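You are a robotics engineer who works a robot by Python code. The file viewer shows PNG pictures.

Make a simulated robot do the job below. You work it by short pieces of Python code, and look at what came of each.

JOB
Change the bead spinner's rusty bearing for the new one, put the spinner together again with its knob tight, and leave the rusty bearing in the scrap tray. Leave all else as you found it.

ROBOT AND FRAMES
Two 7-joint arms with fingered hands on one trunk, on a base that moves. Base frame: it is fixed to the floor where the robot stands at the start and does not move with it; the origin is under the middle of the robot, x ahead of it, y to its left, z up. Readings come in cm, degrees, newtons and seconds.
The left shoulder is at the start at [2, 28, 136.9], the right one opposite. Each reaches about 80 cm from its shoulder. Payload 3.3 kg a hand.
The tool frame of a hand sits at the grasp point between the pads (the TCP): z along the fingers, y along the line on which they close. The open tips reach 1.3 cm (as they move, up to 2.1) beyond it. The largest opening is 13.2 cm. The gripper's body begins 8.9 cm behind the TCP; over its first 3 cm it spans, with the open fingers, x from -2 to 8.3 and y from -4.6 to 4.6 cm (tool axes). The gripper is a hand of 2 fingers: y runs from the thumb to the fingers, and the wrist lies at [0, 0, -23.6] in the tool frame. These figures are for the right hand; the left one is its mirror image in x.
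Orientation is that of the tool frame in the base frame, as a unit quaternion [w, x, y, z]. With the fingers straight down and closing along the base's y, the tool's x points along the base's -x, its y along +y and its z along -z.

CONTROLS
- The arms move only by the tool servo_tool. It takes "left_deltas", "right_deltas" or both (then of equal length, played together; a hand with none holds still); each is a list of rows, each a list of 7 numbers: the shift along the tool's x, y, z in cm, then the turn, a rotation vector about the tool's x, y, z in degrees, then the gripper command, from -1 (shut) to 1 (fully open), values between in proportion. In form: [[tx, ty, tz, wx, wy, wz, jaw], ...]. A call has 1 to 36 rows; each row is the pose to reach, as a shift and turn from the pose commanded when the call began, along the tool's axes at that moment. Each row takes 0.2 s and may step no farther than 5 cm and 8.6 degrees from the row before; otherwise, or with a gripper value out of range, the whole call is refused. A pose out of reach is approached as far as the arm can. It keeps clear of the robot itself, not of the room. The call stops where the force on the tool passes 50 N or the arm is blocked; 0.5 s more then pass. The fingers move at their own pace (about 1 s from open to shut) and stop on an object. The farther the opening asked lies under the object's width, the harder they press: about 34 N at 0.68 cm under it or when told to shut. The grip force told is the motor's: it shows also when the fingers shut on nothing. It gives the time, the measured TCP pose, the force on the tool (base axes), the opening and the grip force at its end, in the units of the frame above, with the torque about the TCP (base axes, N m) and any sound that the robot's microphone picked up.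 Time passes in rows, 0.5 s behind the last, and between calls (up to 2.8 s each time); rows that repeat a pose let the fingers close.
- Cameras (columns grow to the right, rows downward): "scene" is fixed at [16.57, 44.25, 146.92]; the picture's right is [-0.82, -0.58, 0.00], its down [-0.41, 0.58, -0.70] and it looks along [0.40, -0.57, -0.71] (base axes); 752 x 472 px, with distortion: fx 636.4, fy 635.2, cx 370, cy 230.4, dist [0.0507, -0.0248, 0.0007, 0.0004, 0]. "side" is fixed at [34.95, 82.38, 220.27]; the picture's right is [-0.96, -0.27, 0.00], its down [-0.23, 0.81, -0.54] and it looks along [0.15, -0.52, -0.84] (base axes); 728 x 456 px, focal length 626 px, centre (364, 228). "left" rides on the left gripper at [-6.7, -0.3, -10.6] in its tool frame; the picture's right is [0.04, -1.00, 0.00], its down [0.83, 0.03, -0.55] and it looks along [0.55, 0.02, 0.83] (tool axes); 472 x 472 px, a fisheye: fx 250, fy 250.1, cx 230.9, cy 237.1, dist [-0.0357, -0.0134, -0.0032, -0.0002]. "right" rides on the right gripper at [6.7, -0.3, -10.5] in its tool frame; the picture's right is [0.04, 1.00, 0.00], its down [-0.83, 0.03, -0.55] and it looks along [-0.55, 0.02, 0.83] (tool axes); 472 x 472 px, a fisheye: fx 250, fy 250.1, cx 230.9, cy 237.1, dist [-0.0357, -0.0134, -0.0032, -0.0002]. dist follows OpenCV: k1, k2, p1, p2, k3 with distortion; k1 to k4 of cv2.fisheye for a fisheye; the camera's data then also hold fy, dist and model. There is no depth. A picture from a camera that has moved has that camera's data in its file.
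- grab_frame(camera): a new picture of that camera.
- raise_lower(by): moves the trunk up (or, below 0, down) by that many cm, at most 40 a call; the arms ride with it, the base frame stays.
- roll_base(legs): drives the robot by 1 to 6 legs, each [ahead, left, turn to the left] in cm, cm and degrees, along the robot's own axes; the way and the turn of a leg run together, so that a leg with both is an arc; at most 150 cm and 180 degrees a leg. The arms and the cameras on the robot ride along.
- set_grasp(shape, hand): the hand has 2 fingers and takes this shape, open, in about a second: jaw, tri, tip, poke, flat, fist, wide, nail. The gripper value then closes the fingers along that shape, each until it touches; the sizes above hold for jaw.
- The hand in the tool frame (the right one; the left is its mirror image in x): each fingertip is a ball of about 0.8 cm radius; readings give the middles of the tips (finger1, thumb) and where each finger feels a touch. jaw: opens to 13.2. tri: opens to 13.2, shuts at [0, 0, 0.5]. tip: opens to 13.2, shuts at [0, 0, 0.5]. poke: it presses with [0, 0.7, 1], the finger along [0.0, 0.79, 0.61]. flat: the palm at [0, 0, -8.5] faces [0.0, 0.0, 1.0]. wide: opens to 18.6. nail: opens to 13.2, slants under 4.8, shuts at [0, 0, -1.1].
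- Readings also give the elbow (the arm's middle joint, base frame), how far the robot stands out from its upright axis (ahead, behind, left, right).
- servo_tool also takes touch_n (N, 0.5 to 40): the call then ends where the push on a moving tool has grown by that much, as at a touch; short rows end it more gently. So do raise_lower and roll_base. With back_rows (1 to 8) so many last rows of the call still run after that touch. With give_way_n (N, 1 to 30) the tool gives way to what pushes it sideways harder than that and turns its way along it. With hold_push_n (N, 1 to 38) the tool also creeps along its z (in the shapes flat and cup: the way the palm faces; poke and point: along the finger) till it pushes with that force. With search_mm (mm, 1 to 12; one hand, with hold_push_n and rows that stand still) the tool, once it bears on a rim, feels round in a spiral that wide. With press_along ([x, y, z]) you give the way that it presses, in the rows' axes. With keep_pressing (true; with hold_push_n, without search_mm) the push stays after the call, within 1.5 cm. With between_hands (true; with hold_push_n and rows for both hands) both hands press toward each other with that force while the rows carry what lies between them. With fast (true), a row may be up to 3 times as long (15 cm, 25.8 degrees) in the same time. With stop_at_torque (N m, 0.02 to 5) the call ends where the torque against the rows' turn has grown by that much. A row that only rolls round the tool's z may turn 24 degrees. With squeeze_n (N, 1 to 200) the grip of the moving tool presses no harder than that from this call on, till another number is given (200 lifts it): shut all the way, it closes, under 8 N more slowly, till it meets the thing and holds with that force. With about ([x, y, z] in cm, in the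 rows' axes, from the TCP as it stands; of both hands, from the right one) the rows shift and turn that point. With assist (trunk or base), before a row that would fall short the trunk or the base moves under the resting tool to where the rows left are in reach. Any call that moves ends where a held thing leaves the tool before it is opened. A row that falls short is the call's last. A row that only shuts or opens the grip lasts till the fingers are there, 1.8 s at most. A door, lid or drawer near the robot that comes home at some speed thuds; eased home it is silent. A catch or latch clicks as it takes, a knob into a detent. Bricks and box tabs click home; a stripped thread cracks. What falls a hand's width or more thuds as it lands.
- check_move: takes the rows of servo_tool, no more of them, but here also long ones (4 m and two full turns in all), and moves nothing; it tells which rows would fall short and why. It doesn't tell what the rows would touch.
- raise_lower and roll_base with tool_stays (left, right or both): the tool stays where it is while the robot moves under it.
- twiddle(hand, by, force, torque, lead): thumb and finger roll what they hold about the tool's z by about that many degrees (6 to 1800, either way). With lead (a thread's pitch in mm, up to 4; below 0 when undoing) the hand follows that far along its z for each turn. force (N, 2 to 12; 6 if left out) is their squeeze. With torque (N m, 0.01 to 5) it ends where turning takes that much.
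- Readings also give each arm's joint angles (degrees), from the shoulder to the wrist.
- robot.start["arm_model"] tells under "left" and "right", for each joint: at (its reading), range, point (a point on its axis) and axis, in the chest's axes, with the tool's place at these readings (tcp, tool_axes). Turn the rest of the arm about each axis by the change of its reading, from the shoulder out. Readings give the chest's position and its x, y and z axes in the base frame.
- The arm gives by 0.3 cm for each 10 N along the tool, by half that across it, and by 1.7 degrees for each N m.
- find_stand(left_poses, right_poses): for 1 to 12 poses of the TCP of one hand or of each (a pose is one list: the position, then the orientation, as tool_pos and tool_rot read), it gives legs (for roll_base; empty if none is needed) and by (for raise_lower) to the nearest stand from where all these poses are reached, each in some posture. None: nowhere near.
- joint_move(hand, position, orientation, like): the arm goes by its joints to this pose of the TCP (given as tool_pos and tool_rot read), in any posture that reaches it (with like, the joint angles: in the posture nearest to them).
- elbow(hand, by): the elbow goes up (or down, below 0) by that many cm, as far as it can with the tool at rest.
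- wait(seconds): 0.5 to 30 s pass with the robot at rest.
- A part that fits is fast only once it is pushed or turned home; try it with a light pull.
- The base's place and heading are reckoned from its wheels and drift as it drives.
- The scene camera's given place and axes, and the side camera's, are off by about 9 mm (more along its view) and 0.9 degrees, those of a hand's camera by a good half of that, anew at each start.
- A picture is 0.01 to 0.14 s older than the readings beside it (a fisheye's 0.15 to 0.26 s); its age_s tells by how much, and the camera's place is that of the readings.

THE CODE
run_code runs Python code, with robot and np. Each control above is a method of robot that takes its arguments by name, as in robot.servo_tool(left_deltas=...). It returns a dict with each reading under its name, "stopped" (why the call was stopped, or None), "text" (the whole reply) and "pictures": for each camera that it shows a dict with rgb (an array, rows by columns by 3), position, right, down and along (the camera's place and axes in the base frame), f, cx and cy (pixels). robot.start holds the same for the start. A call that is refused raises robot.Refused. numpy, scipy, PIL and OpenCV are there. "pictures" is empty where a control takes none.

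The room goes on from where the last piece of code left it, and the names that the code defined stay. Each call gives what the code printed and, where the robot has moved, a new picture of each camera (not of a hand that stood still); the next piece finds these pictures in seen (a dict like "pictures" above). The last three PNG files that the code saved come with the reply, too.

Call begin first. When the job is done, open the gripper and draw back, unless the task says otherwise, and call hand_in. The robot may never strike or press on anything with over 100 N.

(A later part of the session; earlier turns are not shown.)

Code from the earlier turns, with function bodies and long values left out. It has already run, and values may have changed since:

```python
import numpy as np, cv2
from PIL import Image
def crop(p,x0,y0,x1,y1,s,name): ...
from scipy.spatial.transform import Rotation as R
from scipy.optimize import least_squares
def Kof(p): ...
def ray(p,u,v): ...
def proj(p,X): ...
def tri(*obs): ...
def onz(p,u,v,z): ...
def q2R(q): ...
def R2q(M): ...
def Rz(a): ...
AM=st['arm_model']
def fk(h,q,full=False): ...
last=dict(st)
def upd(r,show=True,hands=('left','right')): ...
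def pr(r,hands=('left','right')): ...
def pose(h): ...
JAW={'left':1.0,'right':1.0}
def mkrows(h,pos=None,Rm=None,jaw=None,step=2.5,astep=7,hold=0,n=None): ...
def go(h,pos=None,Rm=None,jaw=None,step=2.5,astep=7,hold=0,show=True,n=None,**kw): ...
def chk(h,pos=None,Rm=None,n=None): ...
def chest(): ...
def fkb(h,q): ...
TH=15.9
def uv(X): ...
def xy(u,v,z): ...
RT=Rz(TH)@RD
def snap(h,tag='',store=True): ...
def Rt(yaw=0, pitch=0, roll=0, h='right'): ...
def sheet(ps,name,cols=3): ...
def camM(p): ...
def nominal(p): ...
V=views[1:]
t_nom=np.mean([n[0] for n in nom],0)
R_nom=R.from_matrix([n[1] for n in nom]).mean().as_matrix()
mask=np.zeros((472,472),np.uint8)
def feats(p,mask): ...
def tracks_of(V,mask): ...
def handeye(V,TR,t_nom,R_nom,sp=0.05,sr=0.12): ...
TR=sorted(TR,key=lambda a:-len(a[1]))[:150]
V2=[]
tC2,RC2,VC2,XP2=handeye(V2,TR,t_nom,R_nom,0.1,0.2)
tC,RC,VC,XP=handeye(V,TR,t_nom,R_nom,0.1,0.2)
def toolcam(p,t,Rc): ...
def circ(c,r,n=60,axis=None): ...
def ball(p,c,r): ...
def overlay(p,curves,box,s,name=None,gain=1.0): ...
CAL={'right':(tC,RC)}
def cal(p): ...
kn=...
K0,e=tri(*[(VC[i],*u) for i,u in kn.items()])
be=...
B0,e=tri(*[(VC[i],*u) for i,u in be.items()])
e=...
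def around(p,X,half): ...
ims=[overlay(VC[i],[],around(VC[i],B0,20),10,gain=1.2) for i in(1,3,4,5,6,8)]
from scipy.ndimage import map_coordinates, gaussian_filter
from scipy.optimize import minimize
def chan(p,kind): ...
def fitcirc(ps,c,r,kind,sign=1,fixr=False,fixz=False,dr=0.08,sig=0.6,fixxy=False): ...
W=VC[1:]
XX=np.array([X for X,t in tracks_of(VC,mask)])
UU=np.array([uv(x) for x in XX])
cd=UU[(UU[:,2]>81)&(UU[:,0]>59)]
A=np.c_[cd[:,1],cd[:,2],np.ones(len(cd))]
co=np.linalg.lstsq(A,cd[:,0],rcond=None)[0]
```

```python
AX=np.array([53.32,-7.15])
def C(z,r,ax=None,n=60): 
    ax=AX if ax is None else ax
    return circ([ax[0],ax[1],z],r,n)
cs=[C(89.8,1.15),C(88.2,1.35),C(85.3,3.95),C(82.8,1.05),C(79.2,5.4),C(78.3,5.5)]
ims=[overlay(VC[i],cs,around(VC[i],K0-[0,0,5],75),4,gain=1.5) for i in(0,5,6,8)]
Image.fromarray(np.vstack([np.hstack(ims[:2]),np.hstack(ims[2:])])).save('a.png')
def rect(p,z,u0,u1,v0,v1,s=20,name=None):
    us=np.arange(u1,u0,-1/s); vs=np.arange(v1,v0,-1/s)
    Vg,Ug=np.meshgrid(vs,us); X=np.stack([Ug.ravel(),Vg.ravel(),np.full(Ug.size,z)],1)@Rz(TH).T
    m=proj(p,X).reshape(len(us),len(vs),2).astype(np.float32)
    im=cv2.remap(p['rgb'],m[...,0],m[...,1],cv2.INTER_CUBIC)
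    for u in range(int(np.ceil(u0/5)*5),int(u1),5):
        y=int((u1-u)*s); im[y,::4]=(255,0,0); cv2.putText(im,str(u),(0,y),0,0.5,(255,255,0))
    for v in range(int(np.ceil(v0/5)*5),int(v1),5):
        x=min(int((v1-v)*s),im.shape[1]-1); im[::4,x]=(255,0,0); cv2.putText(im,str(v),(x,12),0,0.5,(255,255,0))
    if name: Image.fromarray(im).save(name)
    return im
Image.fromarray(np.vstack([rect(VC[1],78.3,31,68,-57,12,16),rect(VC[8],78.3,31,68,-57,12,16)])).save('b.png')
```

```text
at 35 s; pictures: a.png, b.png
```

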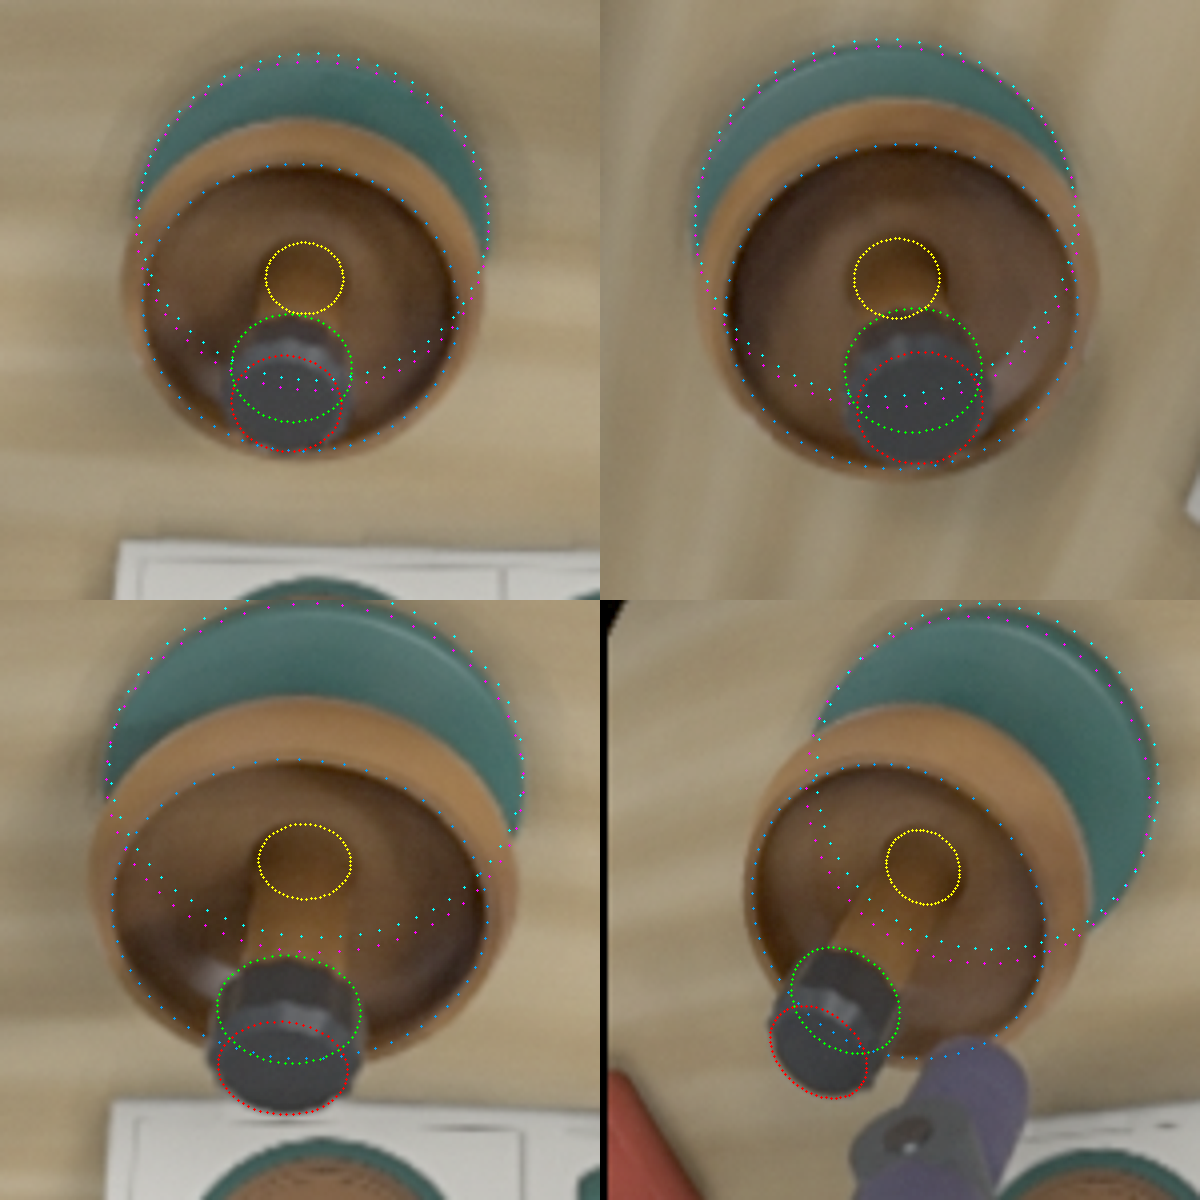

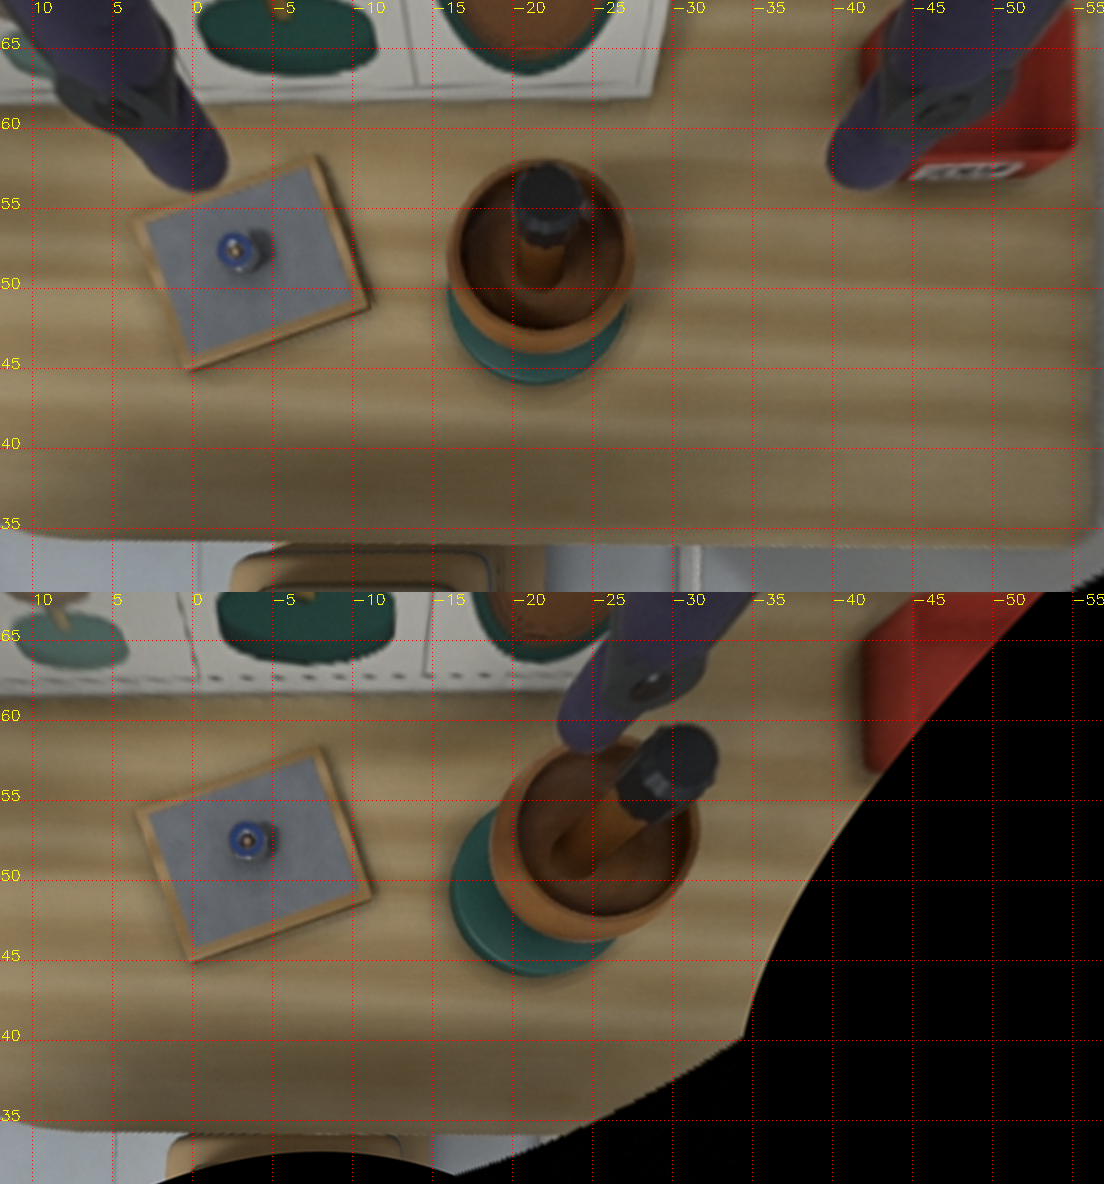

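```python
def RL(hd,p):
    a,b=np.radians(hd+TH),np.radians(p)
    z=np.array([np.cos(b)*np.cos(a),np.cos(b)*np.sin(a),-np.sin(b)]); x=-np.array([np.sin(b)*np.cos(a),np.sin(b)*np.sin(a),np.cos(b)])
    return np.stack([x,np.cross(z,x),z],1)
def ik(h,pos,Rm,q0,dz=0,w=0.003):
    c,A=chest(); c=c+[0,0,dz]; lo,hi=np.array(AM[h]['range']).T
    def f(q):
        T,M=fk(h,q); return np.r_[c+A@T-pos,R.from_matrix((A@M).T@Rm).as_rotvec()*30,w*(q-q0)]
    s=least_squares(f,np.clip(q0,lo+1,hi-1),bounds=(lo,hi)); T,M,pts=fk(h,s.x,True)
    return s.x.round(0),np.linalg.norm(s.fun[:6]).round(2),uv(c+A@pts[3]).round(0),np.minimum(s.x-lo,hi-s.x).min().round(0)
A3=np.array([*AX,80.2])
for hd in(-45,-60,-75):
    Rm=RL(hd,33); d=Rz(TH+hd)@[1,0,0]
    for q0 in([40,10,-40,60,0,0,0],[70,10,-80,60,-40,0,-90],[70,10,-80,60,-40,0,90]):
        print(hd,ik('left',A3-3.5*d,Rm,np.array(q0,float),dz=-10))
for z in(81,90,99):
    print(z,ik('right',np.array([*AX,z]),RT,np.array(last['right_joint angles']),dz=-10))
print(ik('right',np.array([50.5,10.2,80.5]),RT,np.array(last['right_joint angles']),dz=-10))
print(ik('right',np.array([50.5,10.2,92]),RT,np.array(last['right_joint angles']),dz=-10))
print(ik('right',xy(60,-46,81),Rt(0,15,0),np.array(last['right_joint angles']),dz=-10))
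```

```text
-45 (array([  2., -23., -53.,  86.,  22., -44.,  69.]), np.float64(0.0), array([15., 15., 90.]), np.float64(0.0))
-45 (array([  83.,  -23., -128.,   86.,  -18.,  -53., -135.]), np.float64(0.0), array([ 38.,  15., 110.]), np.float64(0.0))
-45 (array([ 30.,  -8., -82.,  86.,  17., -54., 119.]), np.float64(0.0), array([27., 21., 91.]), np.float64(15.0))
-60 (array([  4., -23., -34.,  87., -14., -51.,  74.]), np.float64(0.0), array([17., 15., 90.]), np.float64(0.0))
-60 (array([  83.,  -13., -130.,   87.,    1.,  -37., -161.]), np.float64(0.0), array([ 40.,  20., 110.]), np.float64(10.0))
-60 (array([ 34.,  -2., -70.,  87., -15., -42., 129.]), np.float64(0.0), array([30., 24., 92.]), np.float64(21.0))
-75 (array([ 17., -23., -19.,  75., -48., -50.,  85.]), np.float64(0.01), array([23., 16., 91.]), np.float64(0.0))
-75 (array([  83.,   -8., -132.,   80.,    7.,  -14., -172.]), np.float64(0.0), array([ 41.,  22., 110.]), np.float64(0.0))
-75 (array([ 43.,  -1., -67.,  78., -34., -24., 133.]), np.float64(0.0), array([33., 25., 95.]), np.float64(22.0))
81 (array([ 108.,   21., -128.,  102.,  -56.,    9.,   78.]), np.float64(0.0), array([ 40., -36., 122.]), np.float64(19.0))
90 (array([ 120.,   24., -123.,  106.,  -64.,   20.,   79.]), np.float64(0.0), array([ 38., -37., 128.]), np.float64(20.0))
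99 (array([ 131.,   23., -119.,  103.,  -71.,   33.,   75.]), np.float64(0.0), array([ 35., -37., 132.]), np.float64(13.0))
(array([ 103.,  -12., -127.,   72.,  -55.,   23.,   87.]), np.float64(0.0), array([ 41., -20., 120.]), np.float64(11.0))
(array([ 119.,   -9., -121.,   77.,  -61.,   35.,   87.]), np.float64(0.0), array([ 39., -21., 128.]), np.float64(14.0))
(array([ 111.,   45., -147.,   78.,  -38.,   13.,   38.]), np.float64(0.0), array([ 34., -47., 121.]), np.float64(0.0))
at 35 s; pictures: none, as the robot has not moved
```

```python
RLH=RL(-60,33)
tgt=xy(38,2,102)
qT=ik('left',tgt,RLH,np.array([40,10,-75,110,-15,-42,135.]),w=0.01); print(qT)
q0=np.array(last['left_joint angles'])
for s in np.linspace(0,1,9):
    T,A,pts=fkb('left',q0+(qT[0]-q0)*s); print(uv(T).round(0),uv(A[:,2]),uv(pts[3]).round(0),uv(pts[5]).round(0))
```

```text
(array([  83.,   37., -117.,  144.,   -2.,  -50.,  172.]), np.float64(2.15), array([ 37.,  44., 121.]), np.float64(0.0))
[ 39.  24. 101.] [ 0. -0. -1.] [ 36.  44. 134.] [ 39.  24. 125.]
[39. 20. 99.] [ 0.03 -0.15 -0.99] [ 36.  44. 132.] [ 39.  23. 122.]
[39. 15. 98.] [ 0.05 -0.31 -0.95] [ 37.  44. 131.] [ 38.  22. 120.]
[38. 11. 97.] [ 0.08 -0.45 -0.89] [ 37.  44. 129.] [ 36.  21. 118.]
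[38.  7. 98.] [ 0.12 -0.57 -0.81] [ 38.  44. 128.] [ 35.  21. 117.]
[38.  4. 99.] [ 0.17 -0.67 -0.72] [ 38.  44. 126.] [ 34.  20. 116.]
[ 38.   2. 100.] [ 0.23 -0.73 -0.64] [ 38.  44. 124.] [ 32.  19. 115.]
[ 39.   1. 100.] [ 0.32 -0.76 -0.57] [ 38.  44. 123.] [ 31.  19. 114.]
[ 39.   1. 101.] [ 0.41 -0.74 -0.53] [ 37.  44. 121.] [ 30.  19. 113.]
at 35 s; pictures: none, as the robot has not moved
```

```python
go('right',[*AX,98],RT)
tgt=xy(41,-3,92)
qT=ik('left',tgt,RLH,np.array([40,10,-75,110,-15,-42,135.]),w=0.01); print(qT)
q0=np.array(last['left_joint angles'])
for s in np.linspace(0,1,9):
    T,A,pts=fkb('left',q0+(qT[0]-q0)*s); print(uv(T).round(0),uv(A[:,2]),uv(pts[3]).round(0),uv(pts[5]).round(0))
chk('left',tgt,RLH,n=24)
```

```text
t 36.1 stopped: None
  right pos [53.11, -7.16, 97.91] rot [-0.004, -0.141, 0.99, 0.0] F [0.7, 1.0, -0.1] T [0.02, -0.03, -0.03] gap 13.18 gf 0.1 q [116.2, 24.3, -121.5, 106.5, -64.0, 16.8, 79.5] elb [47.66, -25.63, 135.84]
  | right joints allow a turn about the tool's z of: [90.0, -260.0]
(array([ 32.,  31., -76., 125., -13., -47., 139.]), np.float64(0.01), array([ 27.,  41., 103.]), np.float64(19.0))
[ 39.  24. 101.] [ 0. -0. -1.] [ 36.  44. 134.] [ 39.  24. 125.]
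[39. 18. 98.] [-0.02 -0.2  -0.98] [ 37.  44. 130.] [ 39.  22. 121.]
[38. 11. 97.] [-0.04 -0.39 -0.92] [ 38.  43. 126.] [ 39.  21. 118.]
[37.  6. 96.] [-0.03 -0.56 -0.83] [ 38.  43. 122.] [ 38.  19. 116.]
[37.  1. 96.] [ 0.01 -0.7  -0.72] [ 37.  42. 118.] [ 37.  18. 113.]
[38. -2. 96.] [ 0.09 -0.79 -0.61] [ 36.  42. 114.] [ 35.  16. 111.]
[39. -4. 96.] [ 0.2  -0.82 -0.54] [ 34.  42. 110.] [ 34.  15. 109.]
[40. -4. 95.] [ 0.32 -0.8  -0.51] [ 31.  41. 106.] [ 33.  15. 107.]
[41. -3. 92.] [ 0.43 -0.72 -0.54] [ 27.  41. 103.] [ 31.  14. 105.]
every row is in reach
left fingertips at the last pose, as now bent (base frame): [[45.6, 13.3, 91.9], [35.4, 2.7, 91.9]]
at 36 s; pictures: scene, right, side
```

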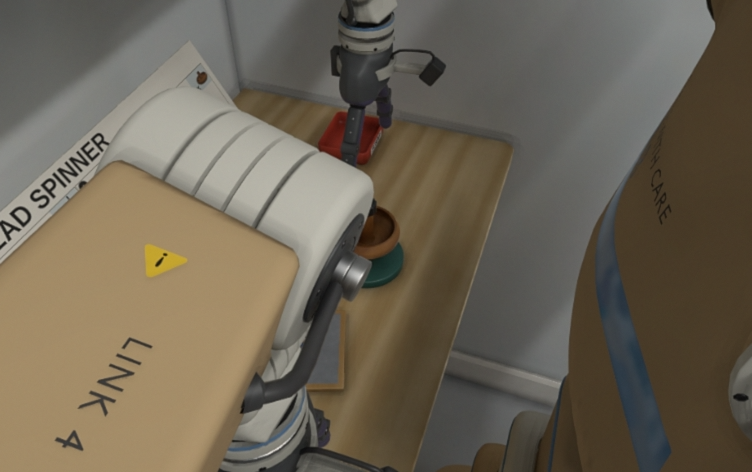

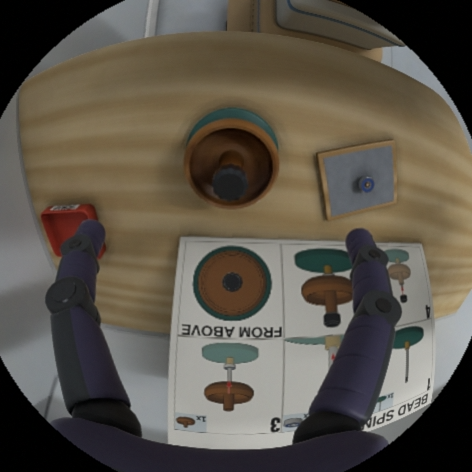

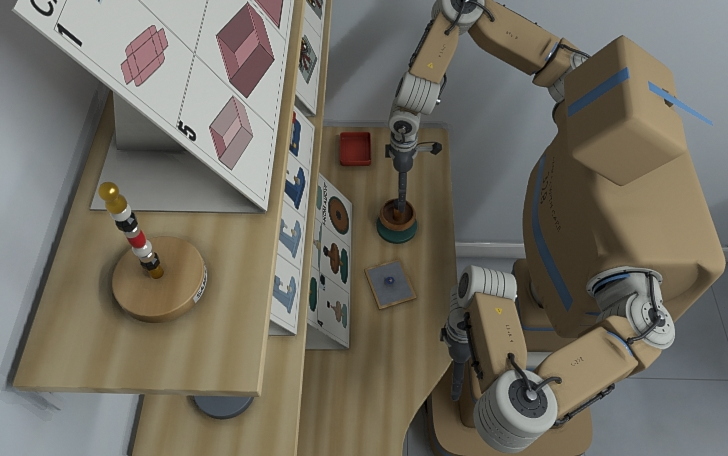

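```python
def jawfor(gap): return 2*gap/13.2-1
go('left',jaw=jawfor(4.5),hold=4)
print(last['left_fingertips'])
r=upd(robot.joint_move(hand='left',position=list(map(float,tgt)),orientation=R2q(RLH),like=[40,30,-83,125,-12,-47,145]),hands=('left',))
snap('left','l0')
r=upd(robot.raise_lower(by=-9,tool_stays='both'))
print(last['stands out'],last['chest position'],uv(last['right_elbow']),uv(last['left_elbow']))
```

```text
t 39.6 stopped: None
  left pos [31.73, 34.08, 101.02] rot [0.001, 0.99, 0.14, 0.0] F [-0.4, 0.8, 1.3] T [0.0, -0.04, 0.01] gap 4.36 gf 0.1 q [112.3, 38.6, -100.2, 134.7, -80.5, 14.1, 95.9] elb [22.64, 52.32, 133.98]
  | left_mean force: [-0.04, -0.03, 0.0]
  | right_mean force: [-0.01, -0.1, 0.04]
  | left joints allow a turn about the tool's z of: [260.0, -70.0]
[[-0.03, 3.06, 0.52], [0.02, -3.15, 0.47]]
t 42.1 stopped: None
  left pos [40.19, 8.41, 91.96] rot [0.441, 0.329, 0.816, -0.18] F [0.5, -0.4, 0.3] T [0.02, -0.01, 0.0] gap 4.36 gf 0.0 q [35.2, 31.6, -80.3, 125.9, -11.0, -47.2, 140.5] elb [16.1, 47.2, 104.2]
t 43.6 stopped: None
  left pos [40.35, 8.24, 92.21] rot [0.442, 0.33, 0.815, -0.18] F [0.7, -0.8, -0.3] T [0.0, 0.02, 0.0] gap 4.36 gf 0.0 q [48.8, 29.8, -78.6, 134.8, -31.5, -54.4, 167.4] elb [21.07, 47.52, 102.36]
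  right pos [53.13, -7.27, 98.05] rot [-0.001, -0.141, 0.99, 0.001] F [0.9, 0.3, 0.7] T [-0.01, 0.0, -0.04] gap 13.18 gf 0.1 q [125.1, 24.9, -119.6, 107.5, -67.3, 24.8, 79.5] elb [45.93, -26.28, 133.72]
  | left hand out of reach, approached as far as the arm can: row 1
[42.6, 30.9, 46.3, 44.9] [11.33, 3.2, 119.88] [ 36.97 -37.86 133.72] [ 33.28  39.93 102.36]
at 44 s; pictures: scene, left, side
```

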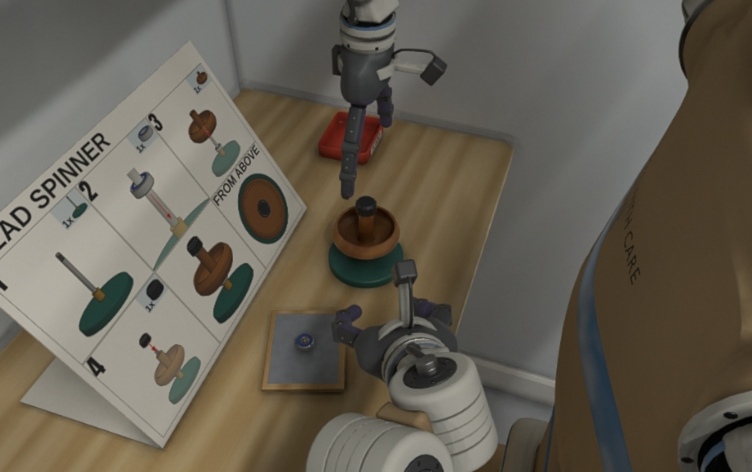

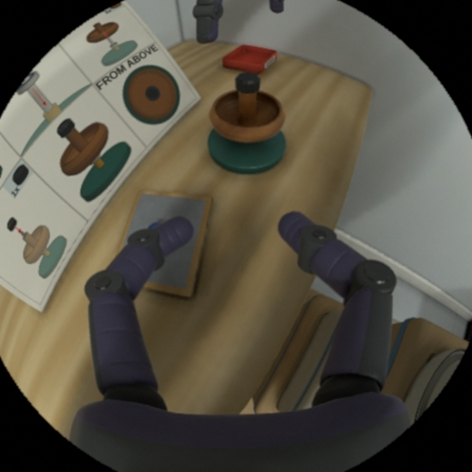

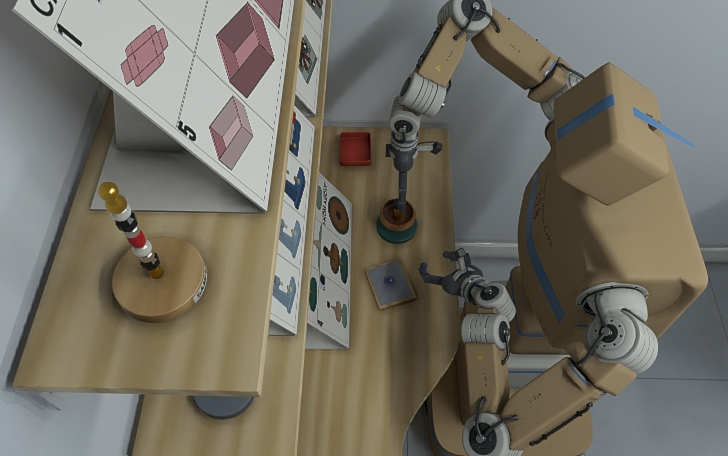

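```python
dL=Rz(TH-60)@[1,0,0]
snap('left','l1')
go('left',np.array([*AX,85])-13*dL,RLH,hold=2)
snap('left','l2')
r=upd(robot.raise_lower(by=-4,tool_stays='both'))
snap('left','l3')
go('left',np.array([*AX,82.5])-9*dL,RLH,hold=2)
upd(robot.wait(seconds=0.5),False)
p=snap('left','l4')
print(last['chest position'],uv(last['left_elbow']))
overlay(p,cs,(130,60,350,280),5,'a.png',gain=1.4);
```

```text
t 45.8 stopped: None
  left pos [43.8, 1.95, 84.82] rot [0.442, 0.329, 0.815, -0.179] F [-0.2, 0.7, -0.4] T [0.03, -0.01, -0.01] gap 4.36 gf 0.0 q [38.3, 17.2, -83.5, 112.4, -8.1, -48.4, 139.3] elb [20.11, 41.1, 97.18]
  | left_mean force: [-0.17, -0.2, -0.06]
  | right_mean force: [0.22, 0.18, 0.09]
  | left joints allow a turn about the tool's z of: [360.0, -80.0]
t 47.2 stopped: None
  left pos [43.85, 2.0, 85.04] rot [0.442, 0.329, 0.815, -0.179] F [0.7, 0.4, -0.8] T [0.01, -0.01, 0.01] gap 4.36 gf 0.1 q [42.1, 16.2, -78.5, 118.3, -20.6, -54.4, 150.0] elb [21.97, 41.09, 94.18]
  right pos [53.3, -7.35, 97.93] rot [-0.002, -0.141, 0.99, 0.002] F [-0.6, 0.9, -0.8] T [0.01, -0.02, -0.04] gap 13.18 gf 0.1 q [130.9, 24.9, -117.9, 106.4, -70.4, 30.6, 78.1] elb [44.83, -26.8, 132.13]
t 48.1 stopped: None
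  left pos [46.76, -1.0, 82.41] rot [0.44, 0.33, 0.816, -0.179] F [-0.2, 0.0, 1.0] T [0.0, -0.01, 0.04] gap 4.36 gf 0.0 q [41.7, 9.7, -80.1, 105.7, -14.8, -49.0, 143.7] elb [23.05, 37.97, 93.85]
  | left_mean force: [0.09, -0.43, -0.5]
  | right_mean force: [-0.29, -0.31, -0.42]
  | left joints allow a turn about the tool's z of: [200.0, -70.0]
[11.46, 3.13, 115.84] [32.57 30.2  93.85]
at 49 s; pictures: scene, left, side, a.png
```

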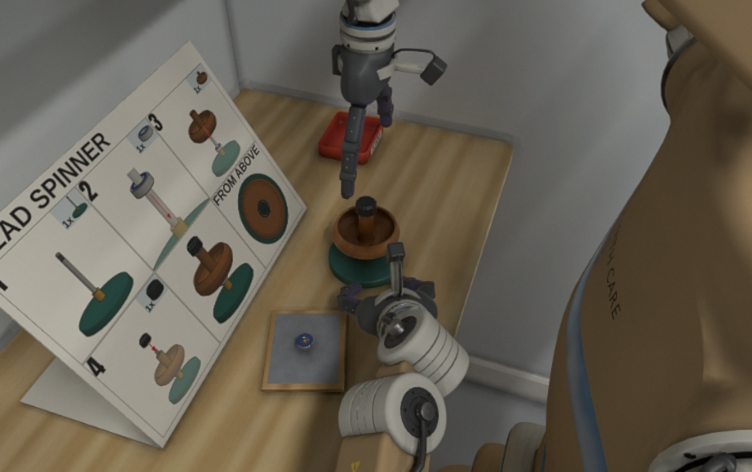

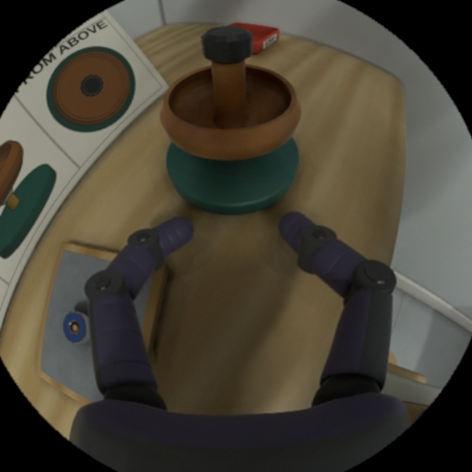

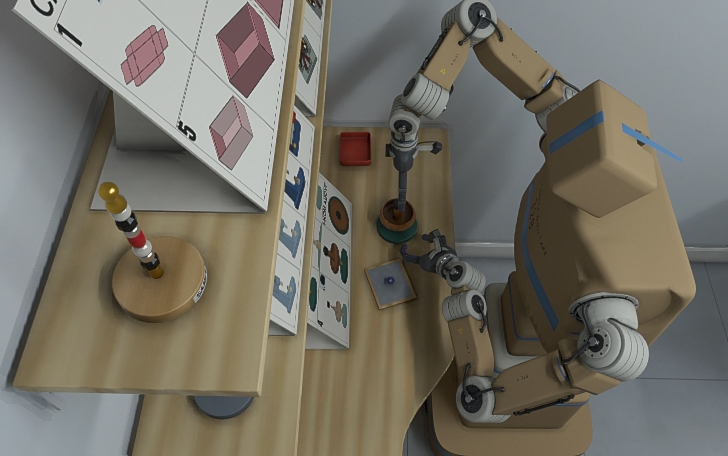

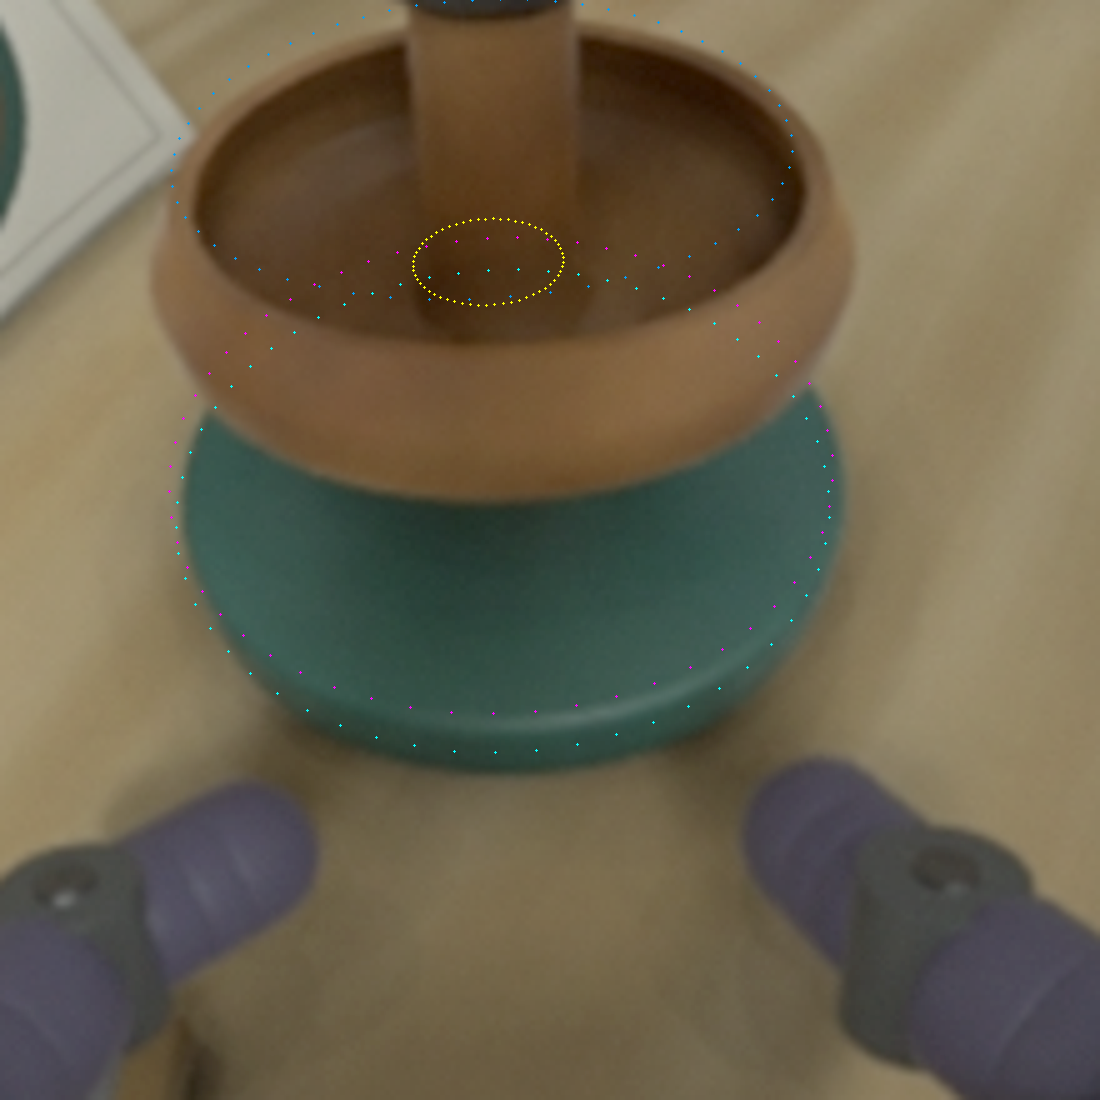

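```python
go('left',np.array([*AX,81.2])-8*dL,RLH,step=1,hold=1,show=False)
go('left',np.array([*AX,81.2])-3.5*dL,RLH,step=0.8,hold=2,touch_n=4)
snap('left','l5')
go('left',np.array([*AX,79.9])-3.5*dL,RLH,step=0.15,touch_n=3)
print(last['left_fingertips'])
```

```text
t 52.0 stopped: None
  left pos [50.86, -4.82, 81.02] rot [0.442, 0.336, 0.813, -0.178] F [0.2, 0.2, -0.6] T [0.0, 0.01, -0.01] gap 4.36 gf 0.1 q [43.9, 0.1, -80.1, 89.9, -14.0, -42.9, 141.6] elb [24.74, 33.77, 94.56]
  | left_mean force: [0.21, -0.06, -0.01]
  | right_mean force: [-0.13, 0.09, -0.11]
  | left joints allow a turn about the tool's z of: [160.0, -50.0]
t 53.7 stopped: stopped in row 6 (left hand): the force on the tool changed by as much as was asked; the commanded pose now lies on the row's line, as far along as the tool got
  left pos [50.94, -4.57, 80.73] rot [0.444, 0.332, 0.813, -0.179] F [-0.5, -0.3, 2.0] T [0.02, -0.03, 0.01] gap 4.38 gf 0.0 q [43.3, 0.1, -80.6, 89.1, -12.4, -42.1, 140.7] elb [24.72, 33.4, 94.18]
  | left_touch: [[0.52, 2.97, 1.35], [0.5, -3.45, 1.42]]
  | left joints allow a turn about the tool's z of: [160.0, -50.0]
  | stopped in row 6 (left hand): the force on the tool changed by as much as was asked; the commanded pose now lies on the row's line, as far along as the tool got
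[[-0.03, 3.06, 0.52], [0.02, -3.15, 0.47]]
at 54 s; pictures: scene, left, side
```

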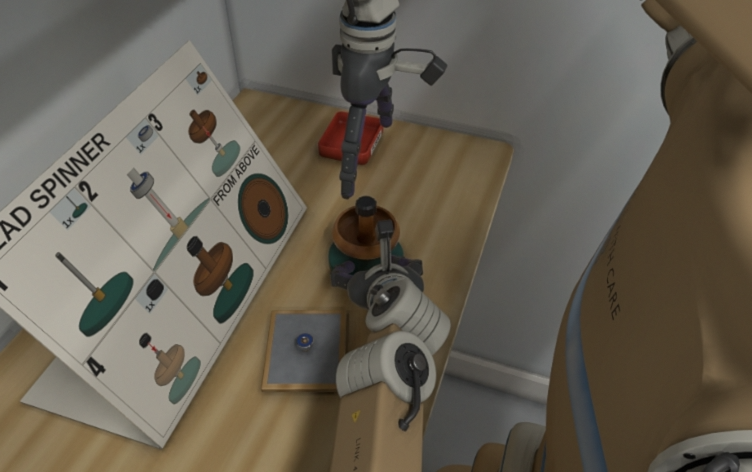

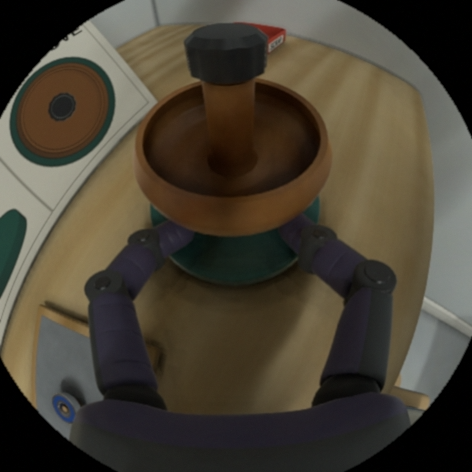

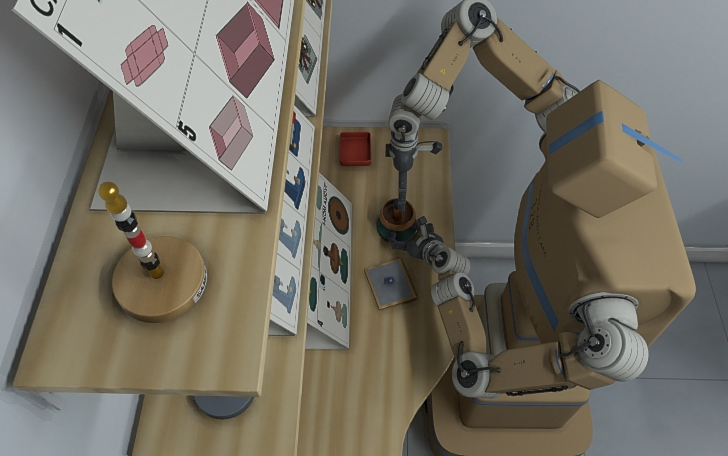

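```python
r=upd(robot.set_grasp(shape='tip',hand='right'),hands=('right',)); JAW['right']=1.0
go('right',jaw=jawfor(5.0),hold=3,show=False)
print(last['right_fingertips'],last['right_finger_gap'])
R120=Rt(120)
go('right',[*AX,97],R120,hold=2)
go('right',[*AX,93],R120,step=1,hold=3)
p=snap('right','k0'); pl=snap('left','k0')
q=cal(p)
overlay(q,cs+[ball(q,q['tp']+q['tR']@c,0.8) for c in q['tips']],(120,80,340,300),5,'a.png',gain=1.4);
print(fitcirc([q],[*AX,85.24],3.945,'gray',-1,fixz=True))
```

```text
t 54.6 stopped: None
  right pos [53.32, -7.37, 97.92] rot [-0.001, -0.141, 0.99, 0.001] F [0.6, -0.2, 0.2] T [-0.01, -0.03, -0.03] gap 13.18 gf 0.0 q [131.0, 24.9, -117.9, 106.3, -70.5, 30.8, 78.0] elb [44.71, -26.67, 132.02]
  | left_touch: [-, [0.45, -3.48, 1.39]]
[[0.01, 3.26, 0.42], [-0.01, -3.44, 0.55]] 4.98
t 62.1 stopped: None
  right pos [53.47, -7.15, 97.08] rot [0.0, 0.927, -0.375, -0.002] F [0.1, -0.2, 0.2] T [-0.01, -0.03, 0.03] gap 4.98 gf 0.1 q [135.3, 21.7, -127.6, 107.6, -59.8, 32.2, -38.7] elb [43.74, -25.6, 133.58]
  | left_mean force: [0.05, 0.24, -0.49]
  | right_mean force: [0.12, -0.11, -0.01]
  | right joints allow a turn about the tool's z of: [210.0, -140.0]
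t 63.8 stopped: None
  right pos [53.33, -7.02, 92.88] rot [0.0, 0.926, -0.376, 0.003] F [-0.8, 0.4, -0.8] T [0.02, -0.02, 0.03] gap 4.98 gf 0.1 q [129.0, 22.2, -126.7, 109.3, -59.3, 24.8, -36.9] elb [45.22, -25.26, 131.22]
  | left_mean force: [0.0, -0.22, -0.09]
  | right_mean force: [-0.35, 0.27, -0.1]
  | right joints allow a turn about the tool's z of: [210.0, -140.0]
(array([53.437, -7.112, 85.24 ]), 3.933, np.float64(0.3187))
at 64 s; pictures: scene, right, side, a.png
```

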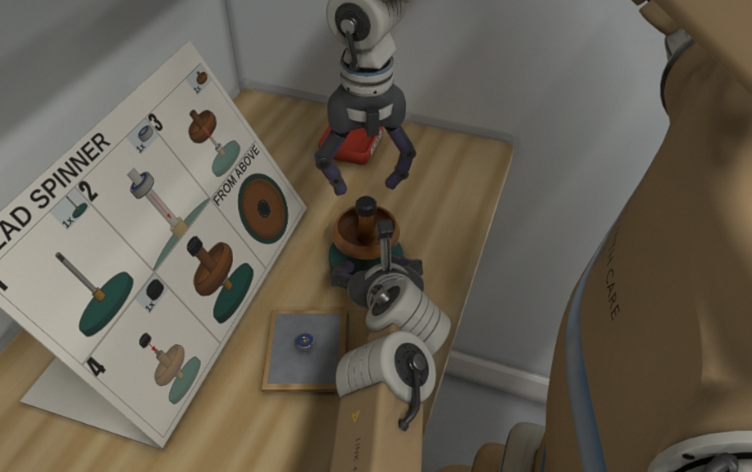

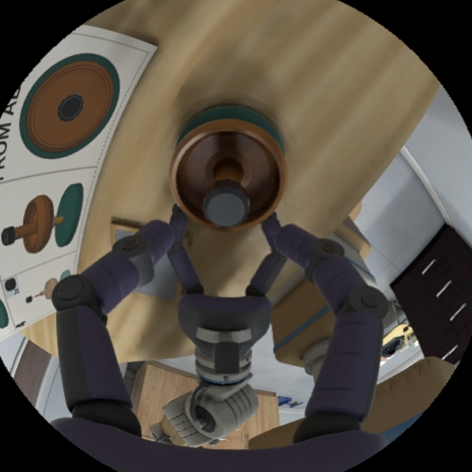

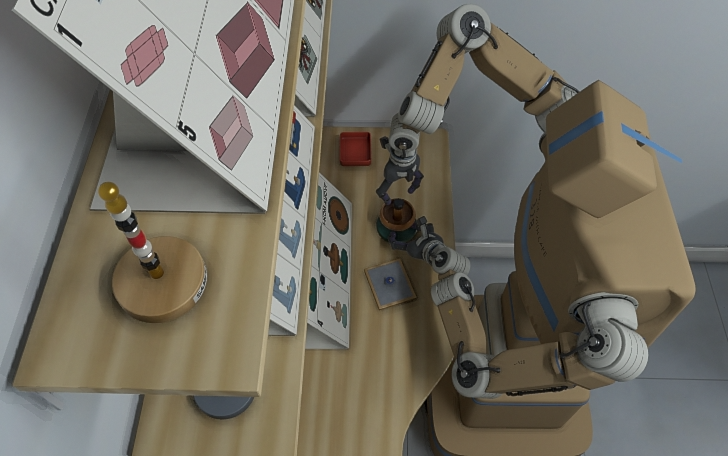

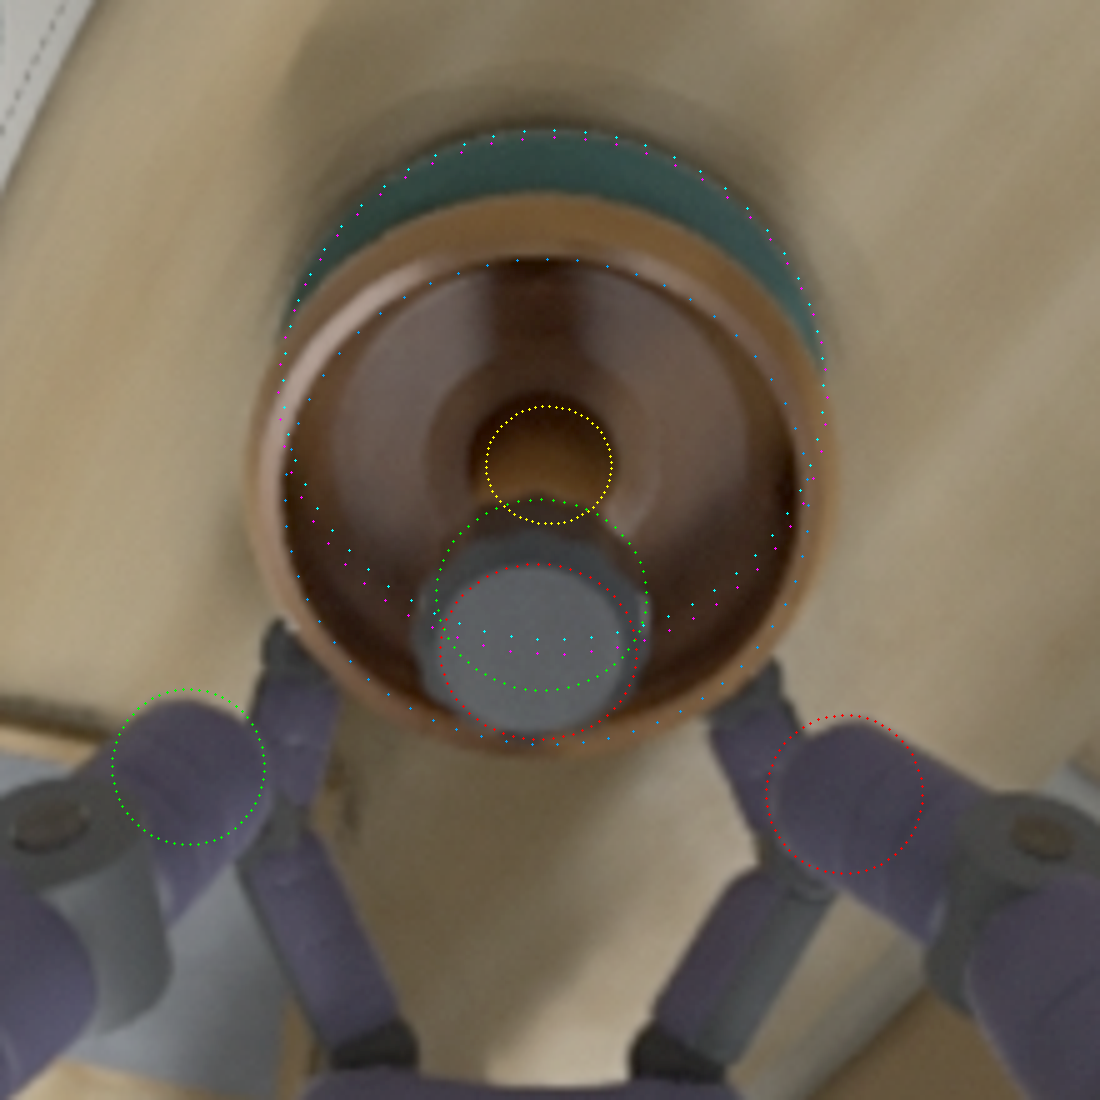

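```python
def rel(h,d=(0,0,0),jaw=None,step=1.0,hold=0,show=True,w=(0,0,0),**kw):
    p0,R0=pose(h); d=np.array(d,float)
    return go(h,p0+d,R.from_rotvec(w,degrees=True).as_matrix()@R0,jaw=jaw,step=step,hold=hold,show=show,**kw)
def still(h,n=3,jaw=None,show=True,**kw):
    return rel(h,jaw=jaw,hold=n-1,show=show,**kw)
def downdir(h): return [float(x) for x in pose(h)[1].T@[0,0,-1]]
r=still('left',8,hold_push_n=18,press_along=downdir('left'),keep_pressing=True)
print(last['left_fingertips'])
r=rel('right',[0.06,-0.08,-3.45],step=0.6,hold=2,touch_n=4)
p=snap('right','k1'); pl=snap('left','k1')
q=cal(p)
overlay(q,cs+[ball(q,q['tp']+q['tR']@c,0.8) for c in q['tips']],(120,100,340,320),5,'a.png',gain=1.4);
c,rr,_=fitcirc([q],[*AX,85.24],3.945,'gray',-1,fixz=True); print(c,rr,q['tR'].T@(c-q['tp']))
overlay(pl,[],(120,0,340,130),5,'b.png',gain=1.4);
```

```text
t 65.6 stopped: None
  left pos [50.95, -4.57, 80.69] rot [0.45, 0.33, 0.81, -0.182] F [-1.8, 1.5, 16.8] T [-0.03, -0.15, 0.04] gap 4.5 gf 0.0 q [42.8, 0.3, -80.9, 88.8, -10.6, -41.1, 139.5] elb [24.6, 33.35, 93.98]
  | left_mean force: [-0.76, 1.31, 15.86]
  | left_touch: [[0.52, 3.0, 1.4], [0.48, -3.36, 1.44]]
  | right_mean force: [0.06, -0.02, -0.19]
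  | left joints allow a turn about the tool's z of: [150.0, -50.0]
[[0.0, 2.99, 0.51], [0.02, -3.15, 0.47]]
t 68.6 stopped: None
  right pos [53.28, -7.11, 89.34] rot [0.001, 0.926, -0.376, 0.003] F [-0.8, -0.2, 0.5] T [-0.01, 0.02, -0.01] gap 4.98 gf 0.2 q [123.9, 22.1, -128.2, 109.0, -57.4, 19.5, -37.1] elb [46.82, -24.83, 129.21]
  | left_mean force: [-1.83, 2.28, 17.19]
  | left_touch: [[0.46, 3.08, 1.34], [0.56, -3.45, 1.49]]
  | right_mean force: [0.24, -0.15, 0.02]
  | right joints allow a turn about the tool's z of: [210.0, -140.0]
[53.385 -7.133 85.24 ] 3.908 [ 0.06541726 -0.05505336  4.10051749]
at 69 s; pictures: scene, right, side, a.png, b.png
```

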